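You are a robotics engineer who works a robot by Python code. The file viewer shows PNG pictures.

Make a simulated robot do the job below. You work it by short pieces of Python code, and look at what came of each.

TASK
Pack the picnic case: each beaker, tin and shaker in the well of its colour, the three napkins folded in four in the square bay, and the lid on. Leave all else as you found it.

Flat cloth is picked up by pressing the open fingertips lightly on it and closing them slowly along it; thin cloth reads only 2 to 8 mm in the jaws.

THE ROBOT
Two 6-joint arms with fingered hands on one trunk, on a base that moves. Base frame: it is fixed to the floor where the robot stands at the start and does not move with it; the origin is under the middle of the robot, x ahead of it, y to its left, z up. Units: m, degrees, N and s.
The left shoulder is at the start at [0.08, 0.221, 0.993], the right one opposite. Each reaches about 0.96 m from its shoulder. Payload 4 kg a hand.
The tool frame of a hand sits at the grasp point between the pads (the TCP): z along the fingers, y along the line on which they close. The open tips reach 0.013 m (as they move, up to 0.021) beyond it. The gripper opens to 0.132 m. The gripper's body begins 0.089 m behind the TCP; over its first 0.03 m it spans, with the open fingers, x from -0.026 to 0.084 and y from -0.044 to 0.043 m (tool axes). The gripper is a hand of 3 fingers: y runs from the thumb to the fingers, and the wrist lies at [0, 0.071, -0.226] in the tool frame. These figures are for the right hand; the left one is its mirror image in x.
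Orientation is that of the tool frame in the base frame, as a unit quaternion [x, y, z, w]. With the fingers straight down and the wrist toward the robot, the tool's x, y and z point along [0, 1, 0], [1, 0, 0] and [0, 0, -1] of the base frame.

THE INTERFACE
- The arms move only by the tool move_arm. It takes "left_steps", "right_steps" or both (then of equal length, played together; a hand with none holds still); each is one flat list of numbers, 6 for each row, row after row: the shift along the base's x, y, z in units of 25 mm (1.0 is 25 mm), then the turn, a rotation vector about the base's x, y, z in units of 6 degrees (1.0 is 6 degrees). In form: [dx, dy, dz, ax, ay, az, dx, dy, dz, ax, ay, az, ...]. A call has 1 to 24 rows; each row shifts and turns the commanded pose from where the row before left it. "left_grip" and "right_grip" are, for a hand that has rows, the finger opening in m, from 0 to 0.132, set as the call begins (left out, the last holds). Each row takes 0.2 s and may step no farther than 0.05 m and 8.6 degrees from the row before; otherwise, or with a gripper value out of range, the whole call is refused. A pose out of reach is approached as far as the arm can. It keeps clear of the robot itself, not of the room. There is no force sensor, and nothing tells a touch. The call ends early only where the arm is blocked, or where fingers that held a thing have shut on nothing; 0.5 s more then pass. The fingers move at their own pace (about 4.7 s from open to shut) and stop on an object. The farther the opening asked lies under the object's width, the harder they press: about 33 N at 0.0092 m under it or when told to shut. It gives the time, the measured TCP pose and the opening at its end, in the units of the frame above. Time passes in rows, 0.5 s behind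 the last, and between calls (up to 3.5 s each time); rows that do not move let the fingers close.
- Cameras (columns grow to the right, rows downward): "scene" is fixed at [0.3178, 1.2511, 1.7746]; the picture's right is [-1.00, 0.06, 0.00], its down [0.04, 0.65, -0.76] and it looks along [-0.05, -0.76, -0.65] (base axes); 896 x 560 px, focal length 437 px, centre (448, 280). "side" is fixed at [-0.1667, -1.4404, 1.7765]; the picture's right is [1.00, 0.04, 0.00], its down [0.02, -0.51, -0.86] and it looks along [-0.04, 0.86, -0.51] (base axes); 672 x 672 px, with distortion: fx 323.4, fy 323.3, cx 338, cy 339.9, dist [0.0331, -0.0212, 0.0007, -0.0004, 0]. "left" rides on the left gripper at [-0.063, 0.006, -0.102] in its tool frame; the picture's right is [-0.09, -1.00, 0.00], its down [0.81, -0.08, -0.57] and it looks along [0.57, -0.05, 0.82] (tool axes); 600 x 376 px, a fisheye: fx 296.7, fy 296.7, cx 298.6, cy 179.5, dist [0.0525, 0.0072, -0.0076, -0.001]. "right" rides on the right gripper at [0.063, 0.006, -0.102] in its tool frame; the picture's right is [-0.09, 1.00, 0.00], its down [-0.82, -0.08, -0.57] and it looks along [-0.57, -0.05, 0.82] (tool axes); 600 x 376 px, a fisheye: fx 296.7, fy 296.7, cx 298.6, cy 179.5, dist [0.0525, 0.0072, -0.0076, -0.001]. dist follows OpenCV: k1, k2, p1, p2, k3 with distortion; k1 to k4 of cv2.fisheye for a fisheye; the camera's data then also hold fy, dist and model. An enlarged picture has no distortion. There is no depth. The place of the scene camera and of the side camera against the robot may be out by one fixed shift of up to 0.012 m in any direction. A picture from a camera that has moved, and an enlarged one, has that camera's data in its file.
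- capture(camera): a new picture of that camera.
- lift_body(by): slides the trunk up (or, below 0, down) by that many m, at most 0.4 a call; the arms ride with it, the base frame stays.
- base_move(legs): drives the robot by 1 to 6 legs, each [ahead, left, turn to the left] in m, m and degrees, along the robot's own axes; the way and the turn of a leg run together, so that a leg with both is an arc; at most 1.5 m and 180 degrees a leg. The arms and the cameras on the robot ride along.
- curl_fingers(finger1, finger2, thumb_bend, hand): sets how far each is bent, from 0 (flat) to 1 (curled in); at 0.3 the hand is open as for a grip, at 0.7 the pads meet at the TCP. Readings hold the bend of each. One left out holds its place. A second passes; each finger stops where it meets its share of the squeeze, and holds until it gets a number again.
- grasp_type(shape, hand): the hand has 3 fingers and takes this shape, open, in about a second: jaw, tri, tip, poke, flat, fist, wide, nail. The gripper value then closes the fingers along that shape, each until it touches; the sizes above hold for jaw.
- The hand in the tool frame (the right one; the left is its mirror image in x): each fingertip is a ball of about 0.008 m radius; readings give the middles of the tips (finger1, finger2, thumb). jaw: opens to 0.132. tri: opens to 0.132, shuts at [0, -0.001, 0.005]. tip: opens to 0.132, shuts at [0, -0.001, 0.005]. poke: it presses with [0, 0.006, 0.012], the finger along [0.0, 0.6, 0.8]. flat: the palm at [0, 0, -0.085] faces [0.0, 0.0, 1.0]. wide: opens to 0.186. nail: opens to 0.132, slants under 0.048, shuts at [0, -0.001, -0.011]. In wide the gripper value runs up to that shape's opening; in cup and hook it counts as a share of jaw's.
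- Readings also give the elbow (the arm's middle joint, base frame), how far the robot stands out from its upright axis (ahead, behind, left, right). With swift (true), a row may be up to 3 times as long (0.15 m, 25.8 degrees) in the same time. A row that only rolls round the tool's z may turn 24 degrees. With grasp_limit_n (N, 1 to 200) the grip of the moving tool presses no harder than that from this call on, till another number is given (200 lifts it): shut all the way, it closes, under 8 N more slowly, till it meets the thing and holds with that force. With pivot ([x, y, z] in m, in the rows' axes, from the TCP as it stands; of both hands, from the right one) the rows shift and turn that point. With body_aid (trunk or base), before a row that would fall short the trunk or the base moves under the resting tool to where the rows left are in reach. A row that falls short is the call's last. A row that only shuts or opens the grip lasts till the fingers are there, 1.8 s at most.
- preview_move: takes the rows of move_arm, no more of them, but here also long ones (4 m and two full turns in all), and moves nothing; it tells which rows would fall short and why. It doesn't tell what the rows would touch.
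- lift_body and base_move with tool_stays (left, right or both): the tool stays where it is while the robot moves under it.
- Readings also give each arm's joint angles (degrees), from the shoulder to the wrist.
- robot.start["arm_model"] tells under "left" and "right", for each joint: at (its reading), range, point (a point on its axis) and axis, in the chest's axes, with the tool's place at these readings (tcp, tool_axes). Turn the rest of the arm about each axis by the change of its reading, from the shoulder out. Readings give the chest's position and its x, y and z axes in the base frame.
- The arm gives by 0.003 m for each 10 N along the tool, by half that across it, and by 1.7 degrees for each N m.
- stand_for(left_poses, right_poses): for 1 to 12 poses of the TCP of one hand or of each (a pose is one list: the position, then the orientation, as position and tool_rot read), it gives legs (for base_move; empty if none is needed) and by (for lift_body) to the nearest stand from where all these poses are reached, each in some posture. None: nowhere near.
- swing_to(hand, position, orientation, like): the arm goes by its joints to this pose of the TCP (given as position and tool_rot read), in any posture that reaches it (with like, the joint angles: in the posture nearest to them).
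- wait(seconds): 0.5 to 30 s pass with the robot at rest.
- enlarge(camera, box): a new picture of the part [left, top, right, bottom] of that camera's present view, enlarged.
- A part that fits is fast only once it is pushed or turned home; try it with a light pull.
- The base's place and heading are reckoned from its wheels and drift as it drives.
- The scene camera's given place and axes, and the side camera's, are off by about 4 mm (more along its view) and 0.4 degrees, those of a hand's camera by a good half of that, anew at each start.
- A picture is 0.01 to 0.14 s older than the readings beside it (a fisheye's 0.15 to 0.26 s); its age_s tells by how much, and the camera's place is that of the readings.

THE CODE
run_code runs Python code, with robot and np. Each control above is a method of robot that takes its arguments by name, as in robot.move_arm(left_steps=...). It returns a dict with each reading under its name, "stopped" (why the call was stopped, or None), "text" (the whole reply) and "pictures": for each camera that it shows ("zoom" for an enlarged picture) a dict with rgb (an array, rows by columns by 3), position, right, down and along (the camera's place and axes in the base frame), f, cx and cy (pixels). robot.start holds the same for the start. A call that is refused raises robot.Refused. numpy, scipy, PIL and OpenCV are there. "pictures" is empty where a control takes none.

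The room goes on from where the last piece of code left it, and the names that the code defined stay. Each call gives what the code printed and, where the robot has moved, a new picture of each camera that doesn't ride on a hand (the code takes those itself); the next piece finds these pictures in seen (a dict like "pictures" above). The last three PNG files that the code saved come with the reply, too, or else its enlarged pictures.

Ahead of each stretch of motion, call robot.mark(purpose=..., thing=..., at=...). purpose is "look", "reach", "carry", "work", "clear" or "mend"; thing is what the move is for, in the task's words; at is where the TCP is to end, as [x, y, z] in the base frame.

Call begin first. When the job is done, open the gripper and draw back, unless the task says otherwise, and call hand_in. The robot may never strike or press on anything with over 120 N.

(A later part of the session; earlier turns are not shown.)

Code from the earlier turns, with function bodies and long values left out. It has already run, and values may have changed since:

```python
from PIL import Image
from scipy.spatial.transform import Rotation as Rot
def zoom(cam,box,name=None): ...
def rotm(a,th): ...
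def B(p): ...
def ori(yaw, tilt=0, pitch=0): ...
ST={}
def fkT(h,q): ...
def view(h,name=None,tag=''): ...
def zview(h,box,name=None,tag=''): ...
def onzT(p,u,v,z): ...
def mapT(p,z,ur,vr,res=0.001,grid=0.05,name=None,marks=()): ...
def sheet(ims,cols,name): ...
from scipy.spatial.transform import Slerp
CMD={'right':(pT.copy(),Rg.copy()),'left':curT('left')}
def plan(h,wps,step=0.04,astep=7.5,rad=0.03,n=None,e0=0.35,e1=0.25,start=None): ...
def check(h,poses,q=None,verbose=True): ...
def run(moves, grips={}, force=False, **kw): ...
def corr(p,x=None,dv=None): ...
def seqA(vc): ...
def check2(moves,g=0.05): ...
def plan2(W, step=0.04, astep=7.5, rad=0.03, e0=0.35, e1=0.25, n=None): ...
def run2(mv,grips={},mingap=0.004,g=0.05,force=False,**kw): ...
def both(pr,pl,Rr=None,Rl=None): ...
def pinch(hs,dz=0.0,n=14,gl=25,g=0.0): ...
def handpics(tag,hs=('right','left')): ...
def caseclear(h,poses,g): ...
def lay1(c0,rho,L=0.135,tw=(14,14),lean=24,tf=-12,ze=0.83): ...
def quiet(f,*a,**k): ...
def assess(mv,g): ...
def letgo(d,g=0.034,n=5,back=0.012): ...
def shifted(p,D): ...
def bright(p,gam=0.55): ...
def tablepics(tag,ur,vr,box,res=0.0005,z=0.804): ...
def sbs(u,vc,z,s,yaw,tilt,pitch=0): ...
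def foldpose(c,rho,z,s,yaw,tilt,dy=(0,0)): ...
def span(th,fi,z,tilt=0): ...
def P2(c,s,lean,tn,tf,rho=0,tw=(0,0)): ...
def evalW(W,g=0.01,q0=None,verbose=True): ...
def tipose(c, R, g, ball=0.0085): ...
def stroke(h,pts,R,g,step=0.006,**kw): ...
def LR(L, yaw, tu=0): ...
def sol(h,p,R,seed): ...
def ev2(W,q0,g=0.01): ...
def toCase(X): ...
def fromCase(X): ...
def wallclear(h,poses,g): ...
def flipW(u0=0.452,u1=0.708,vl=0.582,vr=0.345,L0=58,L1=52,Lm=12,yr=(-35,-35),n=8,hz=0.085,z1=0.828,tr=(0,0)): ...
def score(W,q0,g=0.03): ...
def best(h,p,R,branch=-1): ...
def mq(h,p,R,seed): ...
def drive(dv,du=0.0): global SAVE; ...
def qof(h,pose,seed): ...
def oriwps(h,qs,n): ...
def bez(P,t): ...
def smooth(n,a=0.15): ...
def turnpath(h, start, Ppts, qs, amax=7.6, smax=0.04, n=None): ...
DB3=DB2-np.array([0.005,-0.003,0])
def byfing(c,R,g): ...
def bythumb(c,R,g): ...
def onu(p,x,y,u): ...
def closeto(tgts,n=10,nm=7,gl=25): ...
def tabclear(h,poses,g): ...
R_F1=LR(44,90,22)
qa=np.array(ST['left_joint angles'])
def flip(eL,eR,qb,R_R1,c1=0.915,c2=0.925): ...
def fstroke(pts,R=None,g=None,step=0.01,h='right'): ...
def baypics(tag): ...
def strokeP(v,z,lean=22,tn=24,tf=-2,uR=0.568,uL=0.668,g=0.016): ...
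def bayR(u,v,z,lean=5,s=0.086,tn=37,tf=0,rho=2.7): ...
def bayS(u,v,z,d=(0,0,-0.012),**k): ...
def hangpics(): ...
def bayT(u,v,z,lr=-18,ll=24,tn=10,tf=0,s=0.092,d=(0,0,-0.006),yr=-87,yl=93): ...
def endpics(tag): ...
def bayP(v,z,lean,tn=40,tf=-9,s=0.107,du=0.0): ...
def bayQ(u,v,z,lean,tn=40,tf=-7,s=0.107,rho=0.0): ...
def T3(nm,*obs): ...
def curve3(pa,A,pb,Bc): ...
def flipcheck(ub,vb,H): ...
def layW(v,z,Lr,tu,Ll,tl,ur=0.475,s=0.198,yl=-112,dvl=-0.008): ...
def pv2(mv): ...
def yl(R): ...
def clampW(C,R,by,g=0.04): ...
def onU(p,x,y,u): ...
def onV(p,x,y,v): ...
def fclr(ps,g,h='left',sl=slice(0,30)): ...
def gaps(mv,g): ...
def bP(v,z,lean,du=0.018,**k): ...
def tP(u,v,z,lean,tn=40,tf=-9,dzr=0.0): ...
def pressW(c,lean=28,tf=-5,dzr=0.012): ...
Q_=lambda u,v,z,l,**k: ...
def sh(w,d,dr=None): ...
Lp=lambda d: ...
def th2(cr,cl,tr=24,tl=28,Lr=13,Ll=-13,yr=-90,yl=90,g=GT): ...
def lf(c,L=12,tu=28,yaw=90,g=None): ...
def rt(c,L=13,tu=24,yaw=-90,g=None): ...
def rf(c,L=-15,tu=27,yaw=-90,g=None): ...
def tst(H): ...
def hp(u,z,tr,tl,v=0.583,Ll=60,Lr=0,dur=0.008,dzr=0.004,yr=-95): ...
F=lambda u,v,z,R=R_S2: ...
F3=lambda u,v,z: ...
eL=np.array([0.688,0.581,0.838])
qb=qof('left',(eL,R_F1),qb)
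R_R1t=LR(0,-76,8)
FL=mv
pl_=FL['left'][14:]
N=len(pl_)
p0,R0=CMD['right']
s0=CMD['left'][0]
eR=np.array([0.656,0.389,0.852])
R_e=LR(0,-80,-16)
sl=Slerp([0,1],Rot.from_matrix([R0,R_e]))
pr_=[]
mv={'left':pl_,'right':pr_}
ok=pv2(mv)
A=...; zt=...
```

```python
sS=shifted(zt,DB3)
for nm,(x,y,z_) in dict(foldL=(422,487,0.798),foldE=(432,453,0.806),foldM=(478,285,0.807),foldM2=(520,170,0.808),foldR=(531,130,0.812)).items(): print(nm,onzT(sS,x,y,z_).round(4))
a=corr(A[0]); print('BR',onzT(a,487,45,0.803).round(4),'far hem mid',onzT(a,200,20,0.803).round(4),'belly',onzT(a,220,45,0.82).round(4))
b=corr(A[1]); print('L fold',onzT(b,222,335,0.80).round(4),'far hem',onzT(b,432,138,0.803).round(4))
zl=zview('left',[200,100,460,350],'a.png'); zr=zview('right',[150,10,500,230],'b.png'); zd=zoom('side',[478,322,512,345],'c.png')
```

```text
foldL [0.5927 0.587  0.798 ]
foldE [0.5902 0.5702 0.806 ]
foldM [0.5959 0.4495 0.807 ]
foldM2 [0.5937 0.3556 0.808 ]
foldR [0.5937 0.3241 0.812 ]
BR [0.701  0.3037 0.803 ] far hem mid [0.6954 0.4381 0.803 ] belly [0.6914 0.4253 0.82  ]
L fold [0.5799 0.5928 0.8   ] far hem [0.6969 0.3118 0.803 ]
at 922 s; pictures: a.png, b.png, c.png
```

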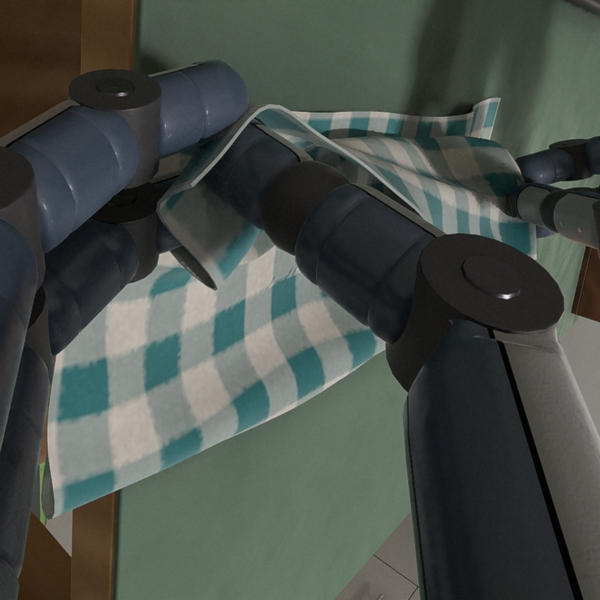

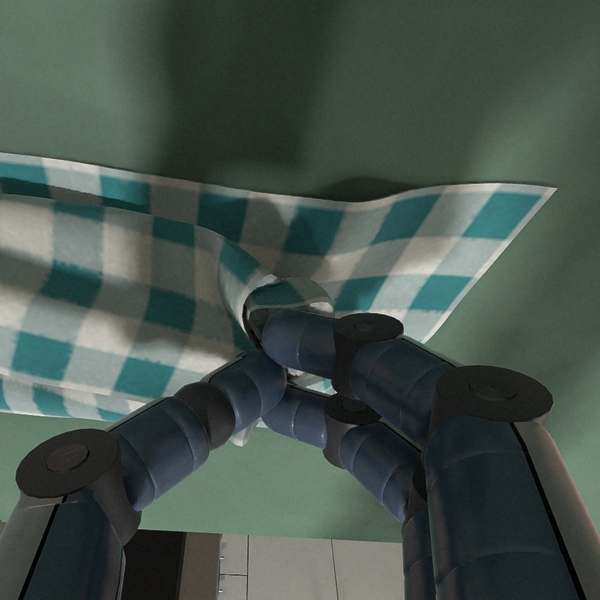

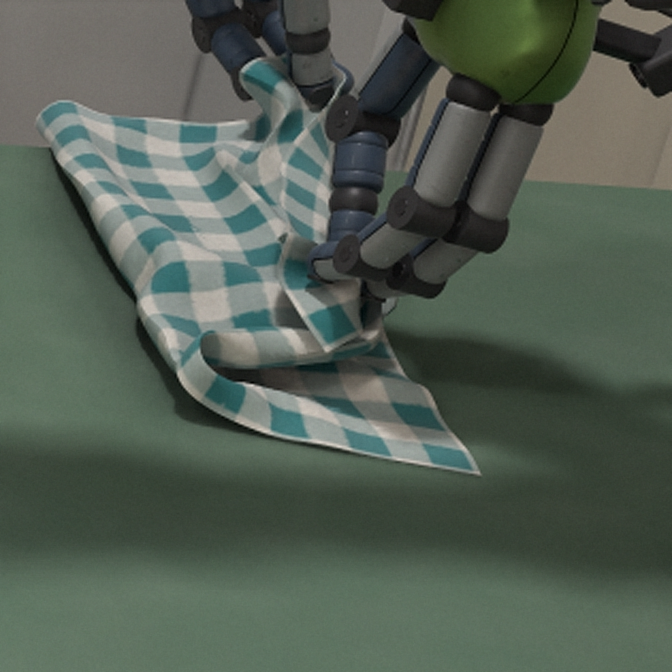

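```python
R_m=fkT('left',(qb*0.72+np.array(qa)*0.28))[1]; print('R_m',R_m[:,2].round(2),R_m[:,1].round(2))
def fw(ul,zl_,ur,zr_,Rl,tu,yr=-82,vl=0.581):
    dv=np.sqrt(0.194**2-(ul-ur)**2-(zl_-zr_)**2); return {'left':(np.array([ul,vl,zl_]),Rl),'right':(np.array([ur,vl-dv,zr_]),LR(0,yr,tu))}
WA=[fw(0.645,0.888,0.622,0.890,R_F1,-12),fw(0.570,0.902,0.560,0.900,R_m,-6),fw(0.505,0.878,0.508,0.878,R_m,-4),fw(0.478,0.848,0.490,0.850,R_m,-4)]
WB=[fw(0.560,0.866,0.552,0.866,R_m,-10),fw(0.635,0.856,0.605,0.856,R_F1,-16),fw(0.672,0.838,0.622,0.846,R_F1,-18)]
q0={h:np.array(ST[h+'_joint angles']) for h in CMD}; ev2(WA+WB,q0,0.0)
mv=plan2(WA,step=0.025); print(len(mv['left']),tabclear('left',mv['left'],0.0)); pv2(mv)
```

```text
R_m [ 0.62 -0.52 -0.59] [ 0.56  0.82 -0.12]
l e0.000 m35 [5, 1, 79, 88, -79, 65] c[0.42, 0.14, 0.34] r e0.000 m8 [-2, 15, 81, 43, -107, 99] c[0.1, 0.16, 0.29] gap 0.122 39 34
l e0.000 m29 [3, -14, 101, 68, -86, 28] c[0.44, 0.14, 0.47] r e0.000 m8 [-2, 2, 100, 42, -107, 99] c[0.19, 0.17, 0.37] gap 0.122 39 34
l e0.000 m30 [4, -23, 103, 69, -85, 22] c[0.49, 0.12, 0.53] r e0.000 m12 [-3, -7, 107, 41, -103, 96] c[0.25, 0.15, 0.43] gap 0.124 39 34
l e0.000 m31 [5, -26, 99, 69, -83, 16] c[0.52, 0.09, 0.56] r e0.000 m16 [-3, -10, 105, 41, -99, 93] c[0.27, 0.12, 0.45] gap 0.126 39 34
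l e0.000 m31 [3, -15, 95, 69, -84, 22] c[0.46, 0.11, 0.48] r e0.000 m10 [-2, 3, 93, 42, -105, 97] c[0.18, 0.13, 0.37] gap 0.123 39 34
l e0.000 m35 [5, 1, 73, 89, -80, 59] c[0.44, 0.11, 0.35] r e0.000 m9 [-2, 15, 75, 43, -105, 97] c[0.09, 0.12, 0.28] gap 0.121 39 34
l e0.000 m36 [5, 9, 61, 90, -79, 54] c[0.44, 0.1, 0.32] r e0.000 m11 [-2, 20, 66, 42, -103, 96] c[0.07, 0.1, 0.25] gap 0.122 39 34
16 [0.025, 0.04, 0.057, 0.064, 0.068, 0.07, 0.072, 0.074, 0.075, 0.076, 0.072, 0.064, 0.053, 0.042, 0.033, 0.028]
PV: ['every row is in reach']
at 922 s; pictures: scene, side
```

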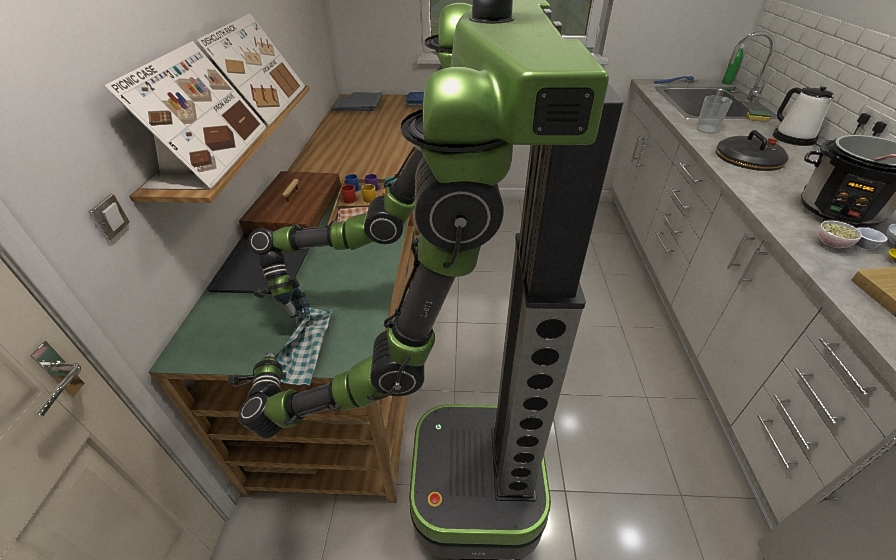

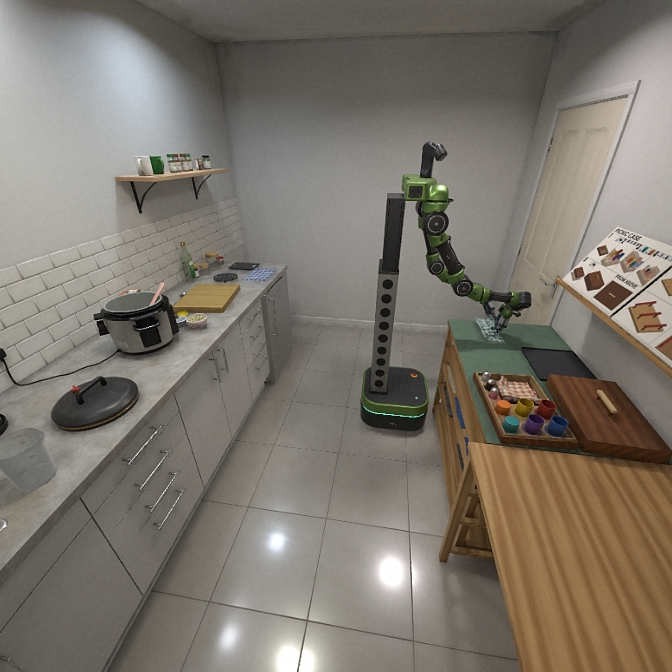

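```python
WA=[fw(0.645,0.888,0.622,0.890,R_F1,-8),fw(0.570,0.900,0.560,0.898,R_m,-2),fw(0.510,0.876,0.510,0.876,R_m,0),fw(0.487,0.848,0.492,0.850,R_m,-2)]
mv=plan2(WA,step=0.025); ok=pv2(mv)
if ok:
    robot.mark(purpose='mend',thing='teal napkin',at=B([0.688,0.581,0.825]).tolist())
    run2(mv,g=0.0)
    zd=zoom('side',[445,305,515,355],'b.png'); zt=zoom('scene',[245,285,385,400],'c.png'); A=[view(h,None,'t24') for h in ('right','left')]; sheet([Image.fromarray(a_['rgb']) for a_ in A],2,'a.png')
```

```text
PV: ['every row is in reach']
right 16 rows err 0.0000 marg 10 shelf/table/wall [0.053 0.12  0.239] q [ -3. -11. 106.  40. -97.  92.] maxdq 9
left 16 rows err 0.0001 marg 29 shelf/table/wall [0.42  0.093 0.307] q [  5. -24.  98.  69. -83.  16.] maxdq 8
arm gap 0.119 at row 6 (np.int64(39), np.int64(34))
left 16 rows err 0.0001 marg 29 shelf/table/wall [0.42  0.093 0.307] q [  5. -24.  98.  69. -83.  16.] maxdq 8
right 16 rows err 0.0000 marg 10 shelf/table/wall [0.053 0.12  0.239] q [ -3. -11. 106.  40. -97.  92.] maxdq 9
  left at [0.4869 0.58   0.8477] off [-0.1 -1.  -0.3] 0.3 deg gap 0.0 H 1.4602
  right at [0.4921 0.3874 0.8491] off [ 0.1  0.3 -0.9] 0.3 deg gap 0.0035 H 1.4602
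at 925 s; pictures: scene, side, b.png, c.png, a.png
```

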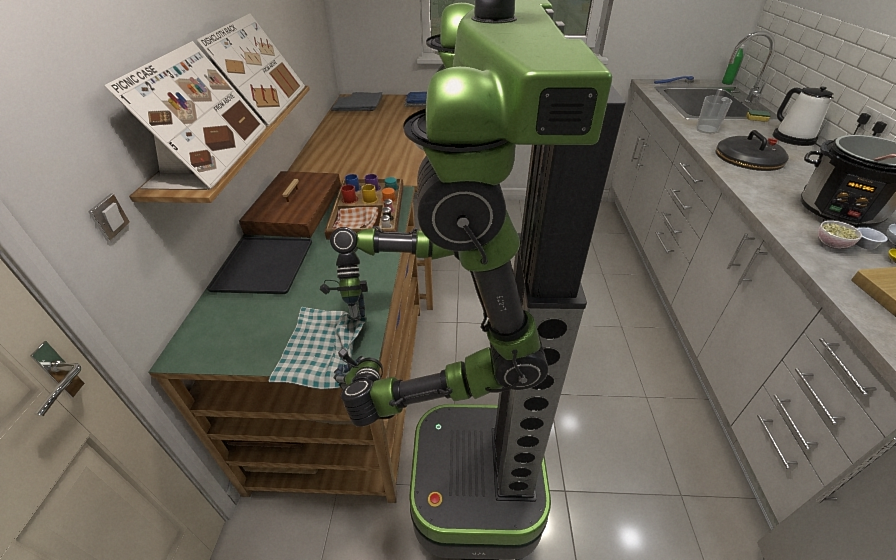

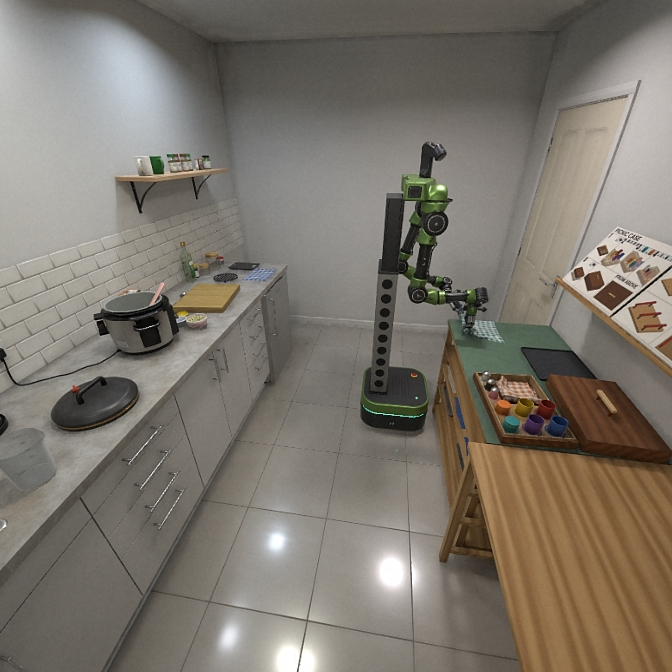

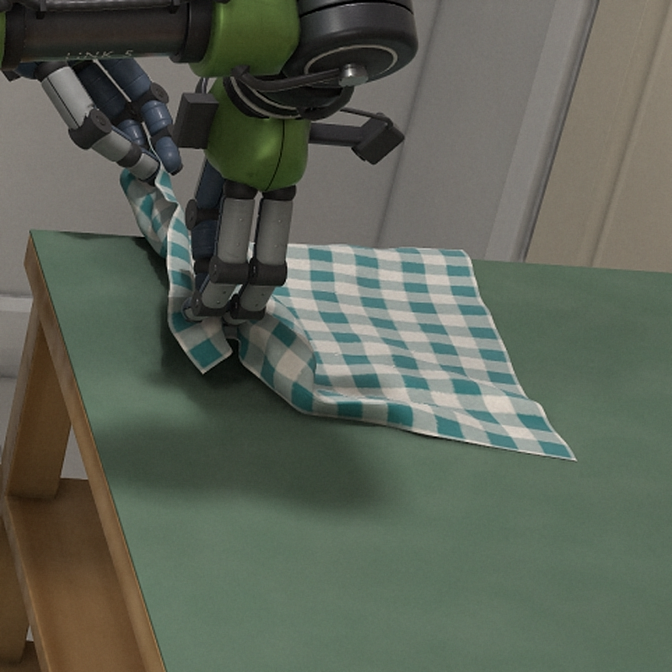

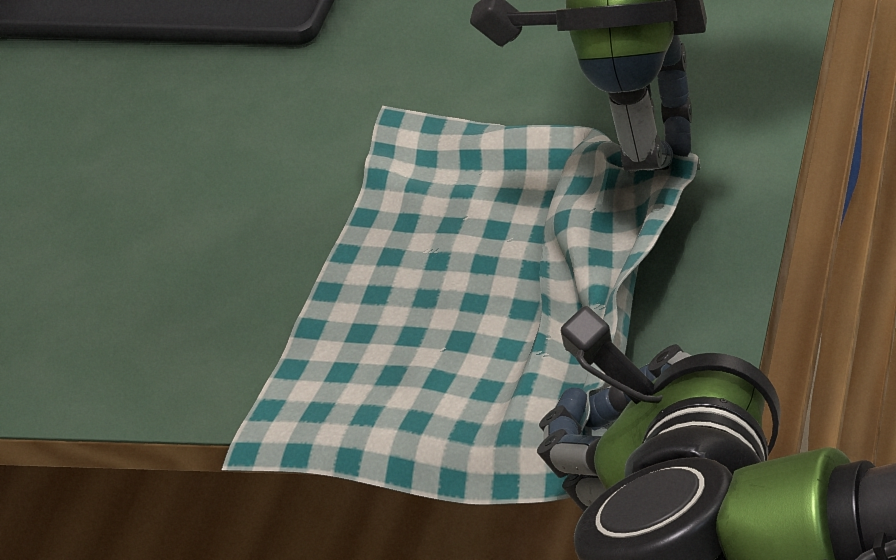

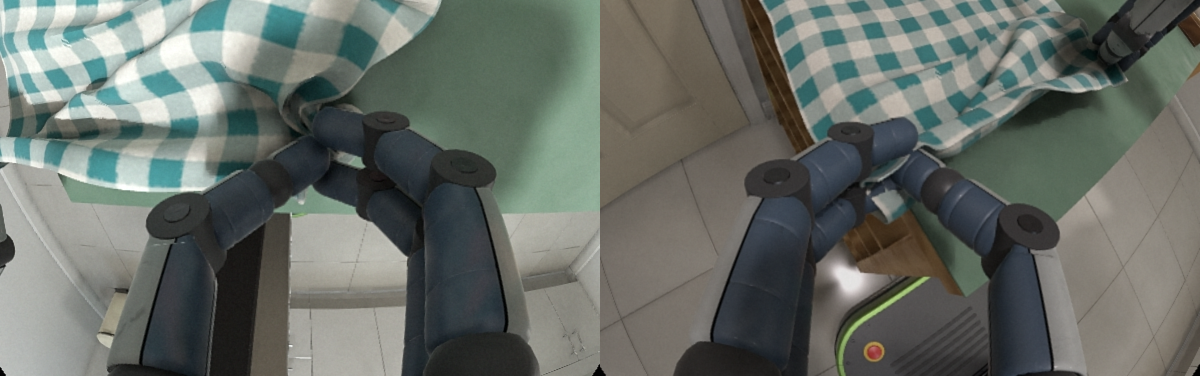

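```python
WB=[fw(0.520,0.868,0.515,0.868,R_m,-5),fw(0.575,0.874,0.560,0.872,R_m,-10),fw(0.640,0.860,0.605,0.860,R_F1,-16),fw(0.672,0.840,0.622,0.848,R_F1,-18)]
mv=plan2(WB,step=0.018); ok=pv2(mv); print(len(mv['left']))
if ok:
    run2(mv,g=0.0)
    zd=zoom('side',[455,305,525,355],'b.png'); zt=zoom('scene',[245,285,385,400],'c.png'); A=[view(h,None,'t25') for h in ('right','left')]; sheet([Image.fromarray(a_['rgb']) for a_ in A],2,'a.png')
```

```text
PV: ['every row is in reach']
17
right 17 rows err 0.0001 marg 9 shelf/table/wall [0.071 0.104 0.255] q [  -2.   20.   65.   42. -103.   96.] maxdq 4
left 17 rows err 0.0001 marg 31 shelf/table/wall [0.432 0.096 0.316] q [  5.   9.  61.  90. -79.  54.] maxdq 6
arm gap 0.118 at row 9 (np.int64(39), np.int64(34))
left 17 rows err 0.0001 marg 31 shelf/table/wall [0.432 0.096 0.316] q [  5.   9.  61.  90. -79.  54.] maxdq 6
right 17 rows err 0.0001 marg 9 shelf/table/wall [0.071 0.104 0.255] q [  -2.   20.   65.   42. -103.   96.] maxdq 4
  left at [0.6724 0.5799 0.8391] off [ 0.4 -1.1 -0.9] 0.4 deg gap 0.0 H 1.4602
  right at [0.6229 0.394  0.8469] off [ 0.9  0.2 -1.1] 0.3 deg gap 0.0033 H 1.4602
at 929 s; pictures: scene, side, b.png, c.png, a.png
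```

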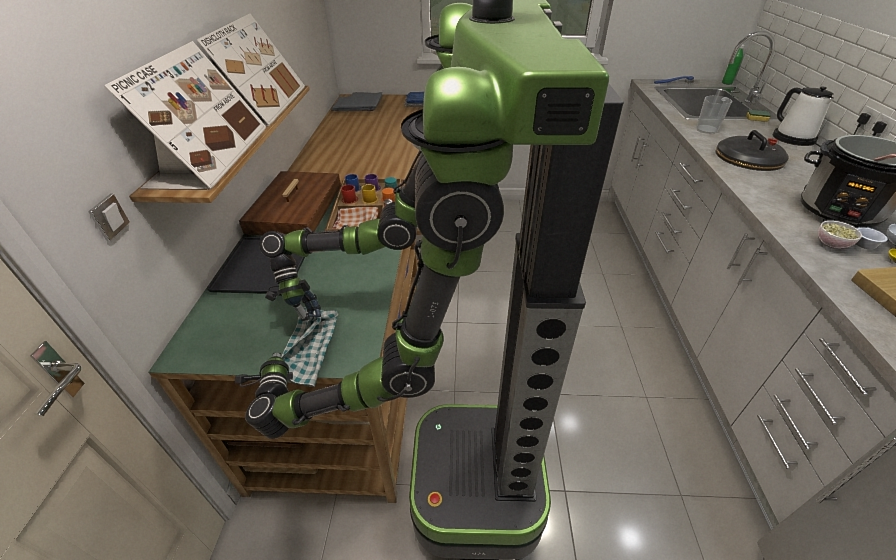

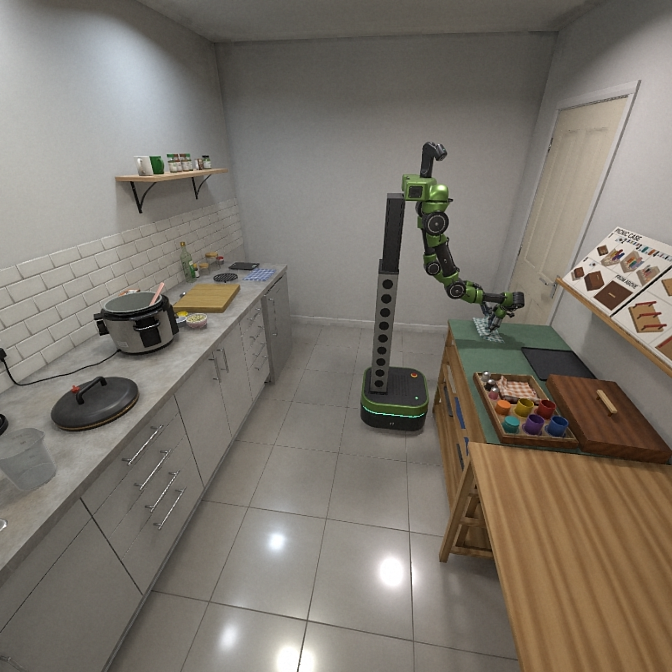

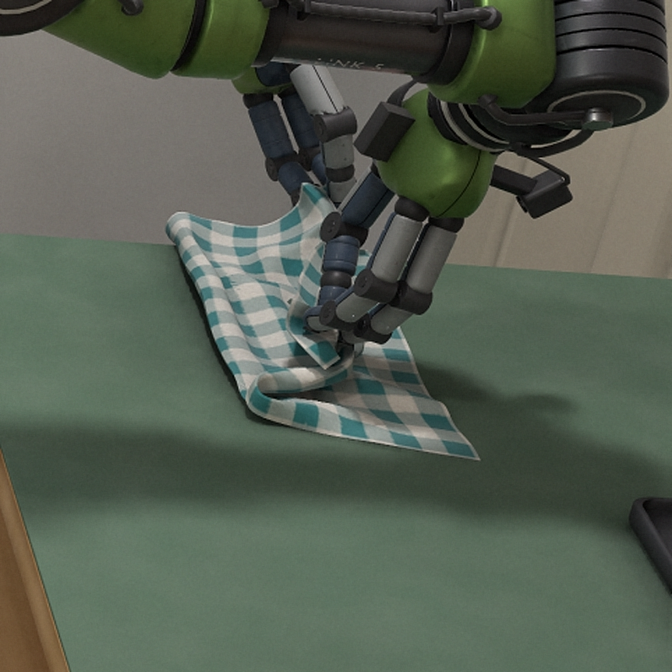

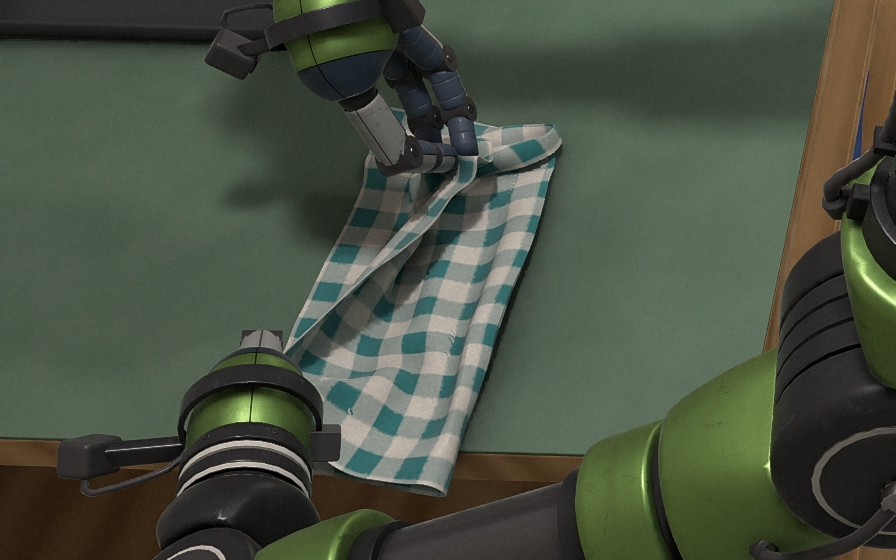

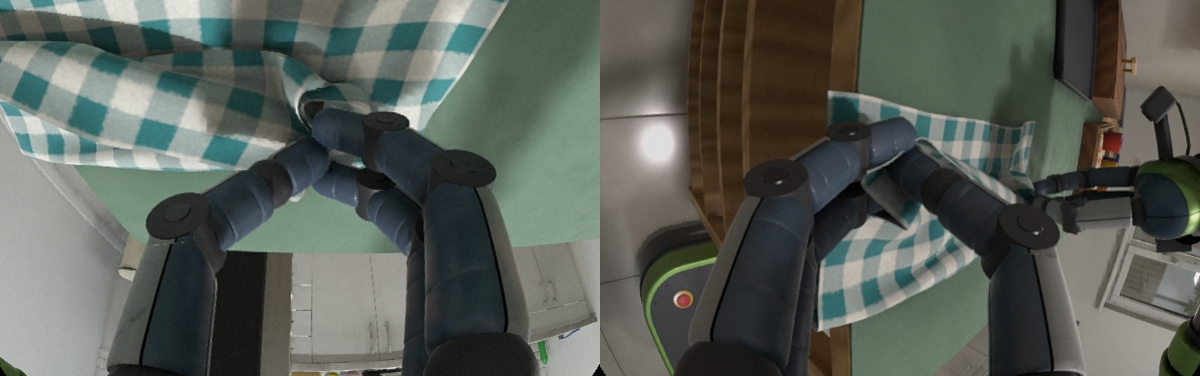

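```python
sS=shifted(zt,DB3)
for nm,(x,y,z_) in dict(foldL=(446,495,0.798),foldE=(457,453,0.806),foldM=(512,290,0.807),foldM2=(552,170,0.808),foldR=(562,145,0.812)).items(): print(nm,onzT(sS,x,y,z_).round(4))
b=corr(A[1]); print('L fold',onzT(b,219,332,0.80).round(4),'L far corner',onzT(b,228,91,0.80).round(4),'edge',onzT(b,258,93,0.80).round(4),'far hem',onzT(b,434,122,0.803).round(4))
zl=zview('left',[200,70,460,350],'a.png'); zr=zview('right',[150,0,500,230],'b.png'); zd=zoom('side',[475,322,512,347],'c.png')
```

```text
foldL [0.5781 0.5917 0.798 ]
foldE [0.5764 0.5696 0.806 ]
foldM [0.5748 0.4526 0.807 ]
foldM2 [0.5737 0.3548 0.808 ]
foldR [0.5709 0.3366 0.812 ]
L fold [0.566  0.5945 0.8   ] L far corner [0.701  0.5893 0.8   ] edge [0.7015 0.5714 0.8   ] far hem [0.6988 0.3092 0.803 ]
at 929 s; pictures: a.png, b.png, c.png
```

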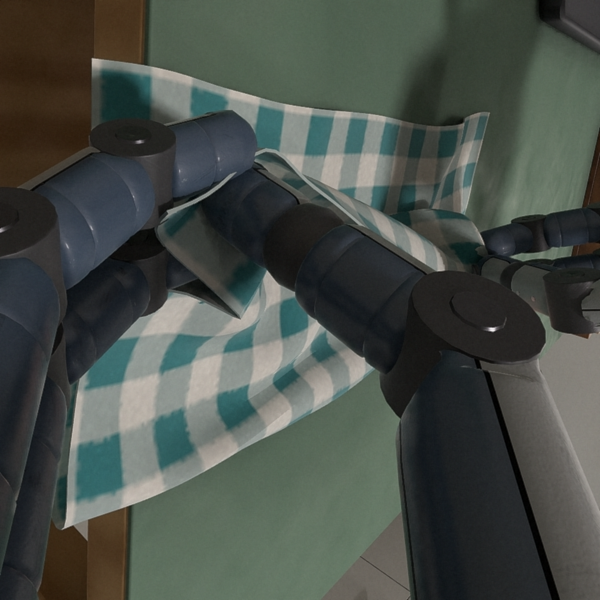

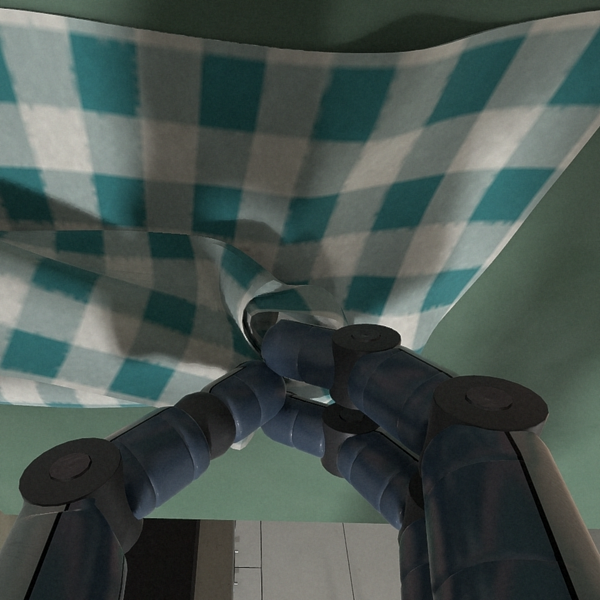

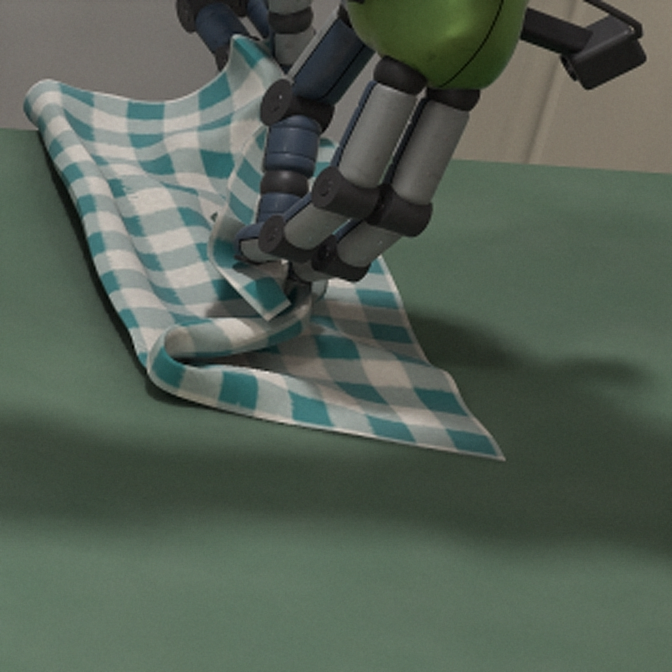

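```python
pl_=plan('left',[(np.array([0.685,0.581,0.829]),R_F1)],n=5)
pr_=plan('right',[(np.array([0.632,0.396,0.858]),LR(0,-82,-18))],n=5)
mv={'left':pl_,'right':pr_}; print(np.linalg.norm(pl_[-1][0]-pr_[-1][0]),tabclear('left',pl_,0.0)); ok=pv2(mv)
robot.mark(purpose='work',thing='teal napkin',at=B(pl_[-1][0]).tolist())
run2(mv,g=0.0)
pr_=[CMD['right']]*3+plan('right',[(np.array([0.665,0.385,0.872]),LR(0,-86,-10)),(np.array([0.66,0.37,0.905]),LR(0,-90,0))],step=0.014)
ok=pv2({'right':pr_}); run({'right':pr_},{'right':0.03})
zd=zoom('side',[465,315,520,352],'b.png'); zt=zoom('scene',[265,295,365,395],'c.png'); A=[view(h,None,'t26') for h in ('right','left')]; sheet([Image.fromarray(a_['rgb']) for a_ in A],2,'a.png')
```

```text
0.1946150045602856 [0.017, 0.014, 0.012, 0.01, 0.009]
PV: ['every row is in reach']
right 5 rows err 0.0000 marg 11 shelf/table/wall [0.059 0.106 0.245] q [  -2.   21.   66.   43. -104.   97.] maxdq 0
left 5 rows err 0.0001 marg 36 shelf/table/wall [0.438 0.093 0.303] q [  5.  12.  54.  91. -79.  51.] maxdq 2
arm gap 0.122 at row 0 (np.int64(39), np.int64(36))
left 5 rows err 0.0001 marg 36 shelf/table/wall [0.438 0.093 0.303] q [  5.  12.  54.  91. -79.  51.] maxdq 2
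right 5 rows err 0.0000 marg 11 shelf/table/wall [0.059 0.106 0.245] q [  -2.   21.   66.   43. -104.   97.] maxdq 0
  left at [0.6846 0.5798 0.8281] off [-0.4 -1.2 -0.9] 0.4 deg gap 0.0 H 1.4602
  right at [0.6327 0.3965 0.8567] off [ 0.7  0.5 -1.3] 0.4 deg gap 0.0033 H 1.4602
PV: ['every row is in reach']
right 11 rows err 0.0001 marg 11 shelf/table/wall [0.059 0.114 0.245] q [  1.  12.  89.  40. -98.  98.] maxdq 6
  right at [0.6607 0.3699 0.9043] off [ 0.7 -0.1 -0.7] 0.3 deg gap 0.0308 H 1.4602
at 934 s; pictures: scene, side, b.png, c.png, a.png
```

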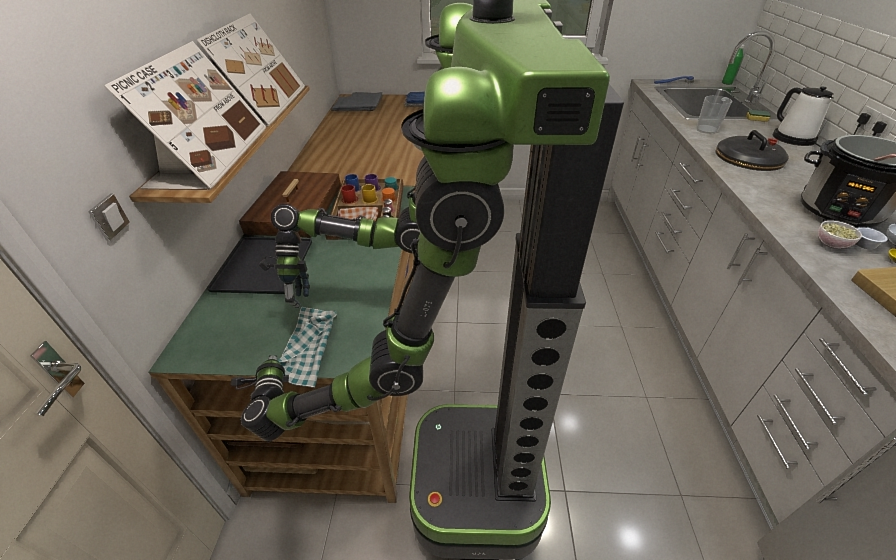

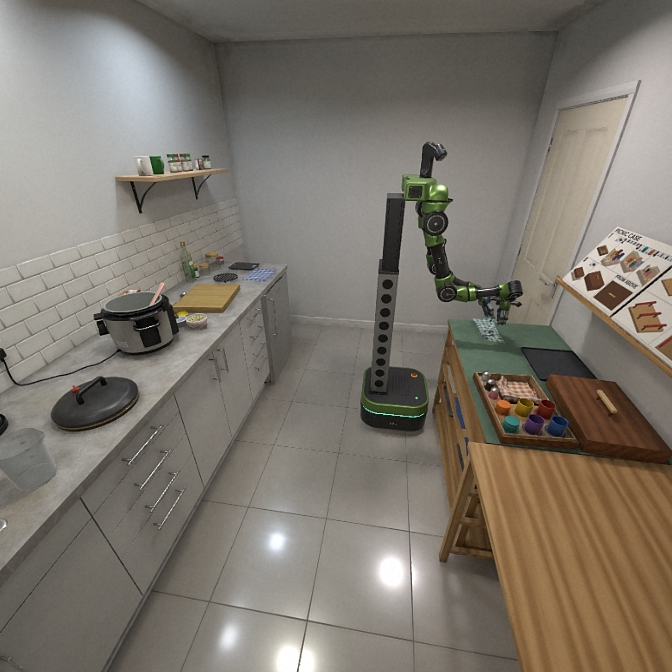

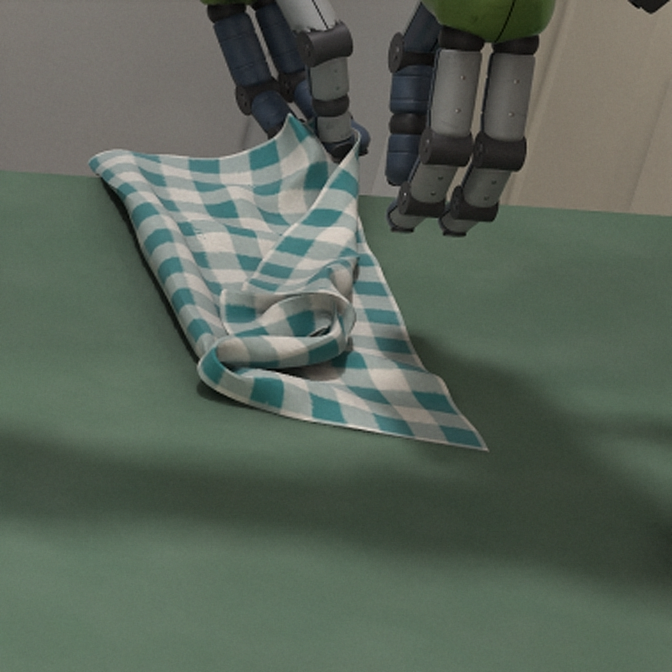

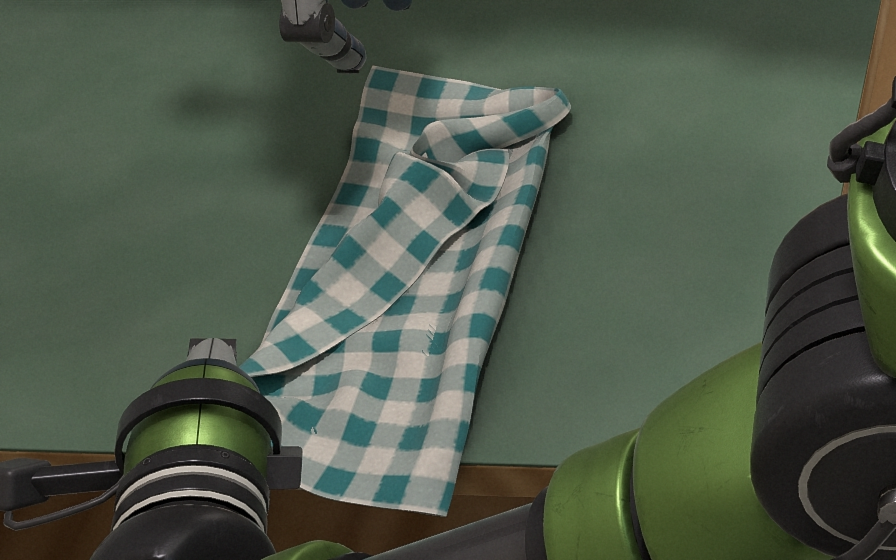

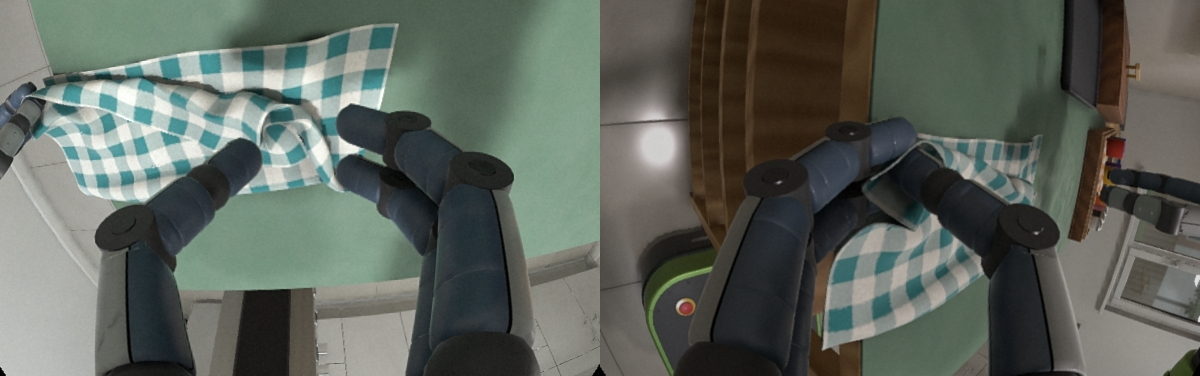

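```python
zr=zview('right',[170,60,370,220],'a.png'); zd=zoom('side',[478,330,500,348],'b.png'); zt=zoom('scene',[303,300,335,328],'c.png')
```

```text
at 934 s; pictures: a.png, b.png, c.png
```

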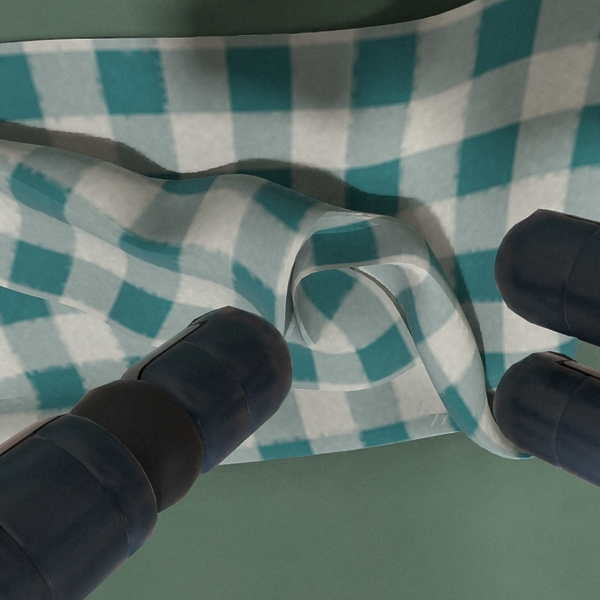

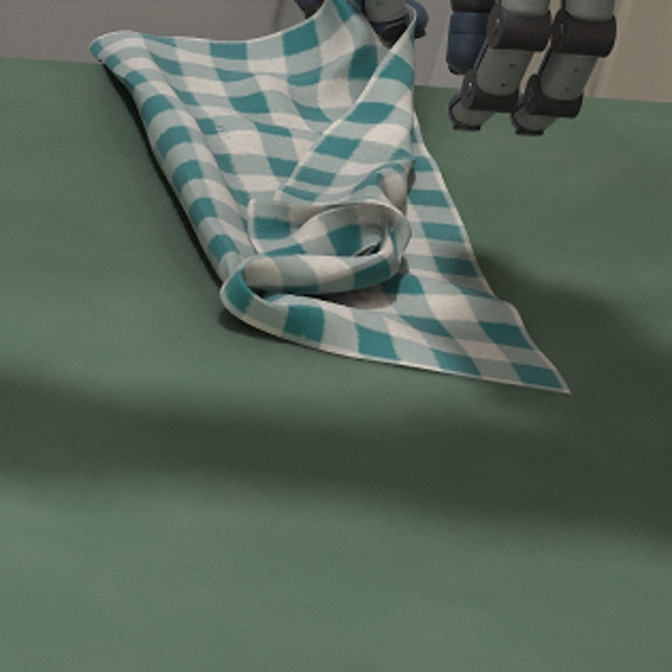

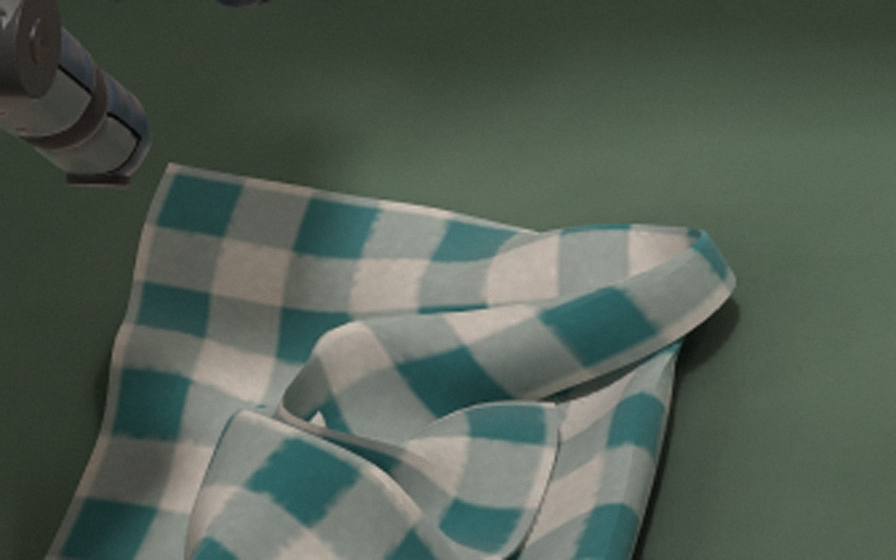

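```python
z=corr(zr); sS=shifted(zt,DB3)
T3('corner',(z,415,365),(sS,555,404)); T3('corner s',(z,415,365),(zd,256,248))
T3('ridge near',(z,290,338),(sS,440,530)); T3('curl top',(z,305,235),(sS,245,408)); T3('curl2',(z,300,275),(sS,280,415))
T3('roll',(z,405,218),(sS,340,325)); T3('foldend',(z,515,458),(sS,733,285))
mapT(z,0.815,(0.55,0.72),(0.28,0.52),res=0.0003,grid=0.01,name='a.png');
```

```text
corner [0.6042 0.3678 0.8103] [0.0018, 0.0018]
corner s [0.6043 0.3715 0.8168] [0.0053, 0.0053]
ridge near [0.6169 0.4011 0.8114] [0.0014, 0.0014]
curl top [0.6531 0.3896 0.8305] [0.0016, 0.0016]
curl2 [0.6449 0.3923 0.8322] [0.001, 0.001]
roll [0.6479 0.364  0.8223] [0.0062, 0.0062]
foldend [0.5745 0.3415 0.8173] [0.0012, 0.0012]
at 934 s; pictures: a.png
```

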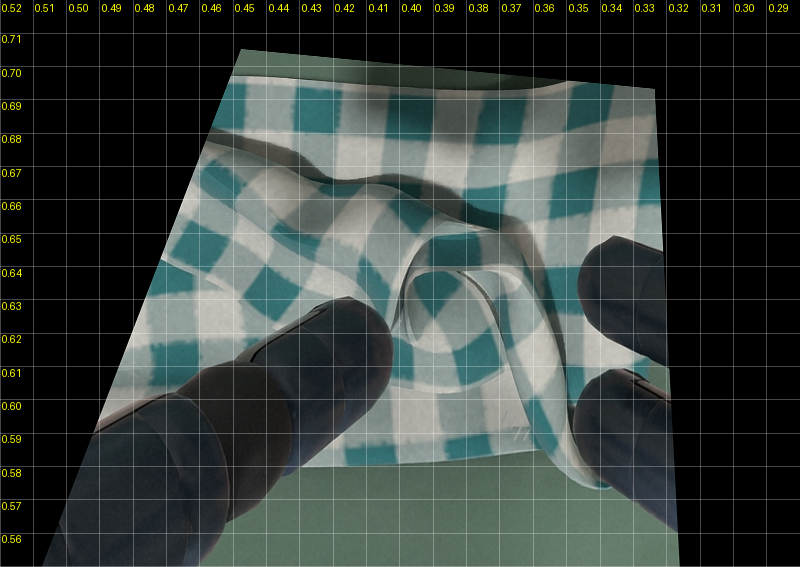

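```python
GW=0.08
def Rw(yaw,lean): return ori(yaw)@rotm([1,0,0],np.radians(-lean))
for l in (25,-25): print(l,Rw(-60,l)[:,1].round(2),Rw(-60,l)[:,2].round(2))
zs2=zoom('scene',[275,315,335,375],'a.png'); zr2=zview('right',[20,50,290,220],'b.png')
```

```text
25 [ 0.45 -0.78  0.42] [ 0.21 -0.37 -0.91]
-25 [ 0.45 -0.78 -0.42] [-0.21  0.37 -0.91]
at 934 s; pictures: a.png, b.png
```

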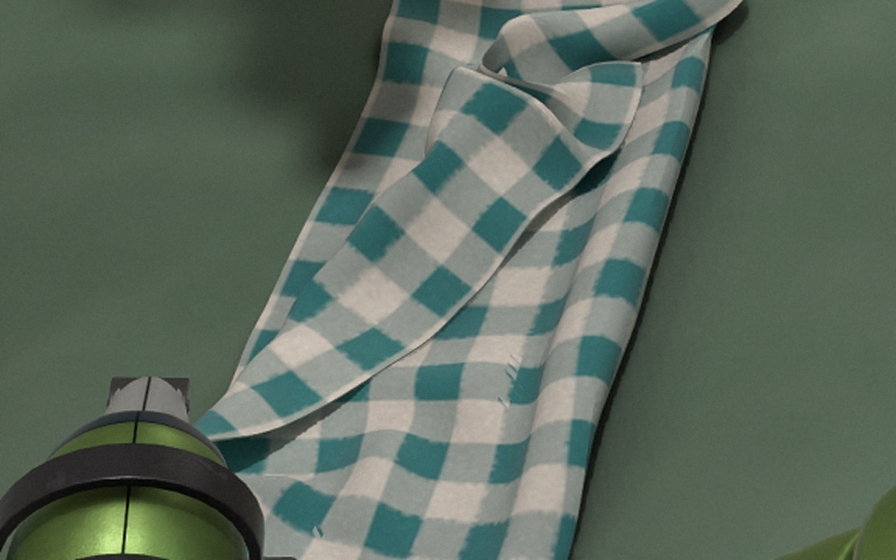

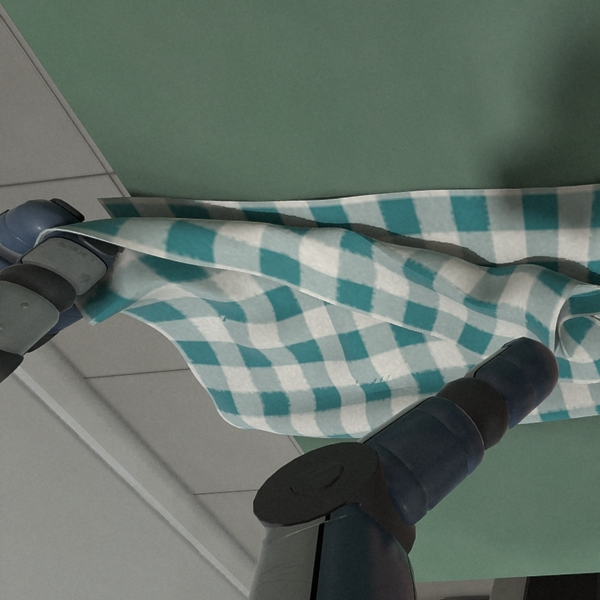

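```python
z=corr(zr2); sS=shifted(zs2,DB3)
for a,b in (((290,395),(190,240)),((368,350),(278,265)),((443,292),(355,297)),((500,222),(420,318)),((300,418),(190,258)),((382,371),(275,280)),((459,308),(352,307)),((517,241),(415,331))): T3('hem',(sS,*a),(z,*b))
for a,b in (((300,508),(200,352)),((400,530),(243,380)),((422,455),(275,347)),((440,382),(310,348))): T3('top',(sS,*a),(z,*b))
```

```text
hem [0.6786 0.5233 0.8278] [0.0134, 0.0134]
hem [0.664  0.5011 0.8203] [0.0137, 0.0137]
hem [0.6475 0.4774 0.8181] [0.0129, 0.0129]
hem [0.636  0.4517 0.8199] [0.0127, 0.0127]
hem [0.6727 0.5302 0.8259] [0.0123, 0.0123]
hem [0.6578 0.5074 0.8184] [0.0133, 0.0133]
hem [0.642  0.4819 0.8159] [0.0133, 0.0133]
hem [0.6293 0.4574 0.8178] [0.0124, 0.0124]
top [0.6466 0.5593 0.8274] [0.0032, 0.0032]
top [0.6226 0.5586 0.8166] [0.0009, 0.0009]
top [0.6315 0.5323 0.8137] [0.0059, 0.0059]
top [0.6317 0.5106 0.82  ] [0.0065, 0.0065]
at 934 s; pictures: none, as the robot has not moved
```

```python
for a,b in (((382,371),(190,258)),((459,308),(275,280)),((517,241),(352,307)),((578,180),(415,331))): T3('hem',(sS,*a),(z,*b))
for a,b in (((300,418),(275,280)),((382,371),(352,307)),((459,308),(415,331)),((215,440),(190,258))): T3('hem other',(sS,*a),(z,*b))
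```

```text
hem [0.6632 0.5191 0.8314] [0.0243, 0.0243]
hem [0.6493 0.4944 0.8276] [0.0258, 0.0258]
hem [0.6363 0.4697 0.8272] [0.0243, 0.0243]
hem [0.6227 0.4472 0.827 ] [0.0243, 0.0243]
hem other [0.6674 0.5175 0.8135] [0.0007, 0.0007]
hem other [0.6505 0.4938 0.8076] [0.0, 0.0]
hem other [0.6349 0.4687 0.8073] [0.0007, 0.0007]
hem other [0.6832 0.5362 0.826 ] [0.0004, 0.0004]
at 934 s; pictures: none, as the robot has not moved
```

```python
R_W=Rw(-70,24); GW=0.07
TH=lambda u,v,z,R=None: bythumb([u,v,z],R_W if R is None else R,GW)
pl_=plan('left',[(np.array([0.672,0.581,0.850]),R_F1)],n=9)
pr_=plan('right',[TH(0.625,0.505,0.875),TH(0.632,0.520,0.840)],step=0.025)
mv={'left':pl_,'right':pr_}; print(len(pr_),gaps(mv,GW)); check('right',pr_)
q0={h:np.array(ST[h+'_joint angles']) for h in CMD}
ev2([{'left':pl_[-1],'right':TH(*c)} for c in ((0.632,0.52,0.84),(0.655,0.522,0.828),(0.675,0.48,0.823),(0.685,0.40,0.822),(0.70,0.32,0.822))],q0,GW);
```

```text
8 [0.105, 0.085, 0.063, 0.043, 0.032, 0.022, 0.017, 0.012, 0.01]
right 8 rows err 0.0000 marg 17 shelf/table/wall [0.135 0.123 0.286] q [-25.  17.  77.  16. -92.  97.] maxdq 6
l e0.000 m36 [5, 8, 64, 90, -79, 57] c[0.43, 0.11, 0.32] r e0.000 m23 [-25, 17, 77, 16, -92, 97] c[0.22, 0.12, 0.32] gap 0.010 45 39
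l e0.000 m36 [5, 8, 64, 90, -79, 57] c[0.43, 0.11, 0.32] r e0.000 m26 [-24, 20, 69, 16, -88, 95] c[0.2, 0.11, 0.29] gap -0.007 45 39
l e0.000 m36 [5, 8, 64, 90, -79, 57] c[0.43, 0.11, 0.32] r e0.000 m26 [-19, 21, 68, 16, -89, 90] c[0.16, 0.11, 0.27] gap 0.013 41 30
l e0.000 m36 [5, 8, 64, 90, -79, 57] c[0.43, 0.11, 0.32] r e0.000 m22 [-10, 19, 71, 16, -92, 82] c[0.11, 0.11, 0.26] gap 0.091 39 30
l e0.000 m36 [5, 8, 64, 90, -79, 57] c[0.43, 0.11, 0.32] r e0.000 m20 [-1, 20, 70, 15, -94, 72] c[0.09, 0.11, 0.25] gap 0.171 39 30
at 934 s; pictures: none, as the robot has not moved
```

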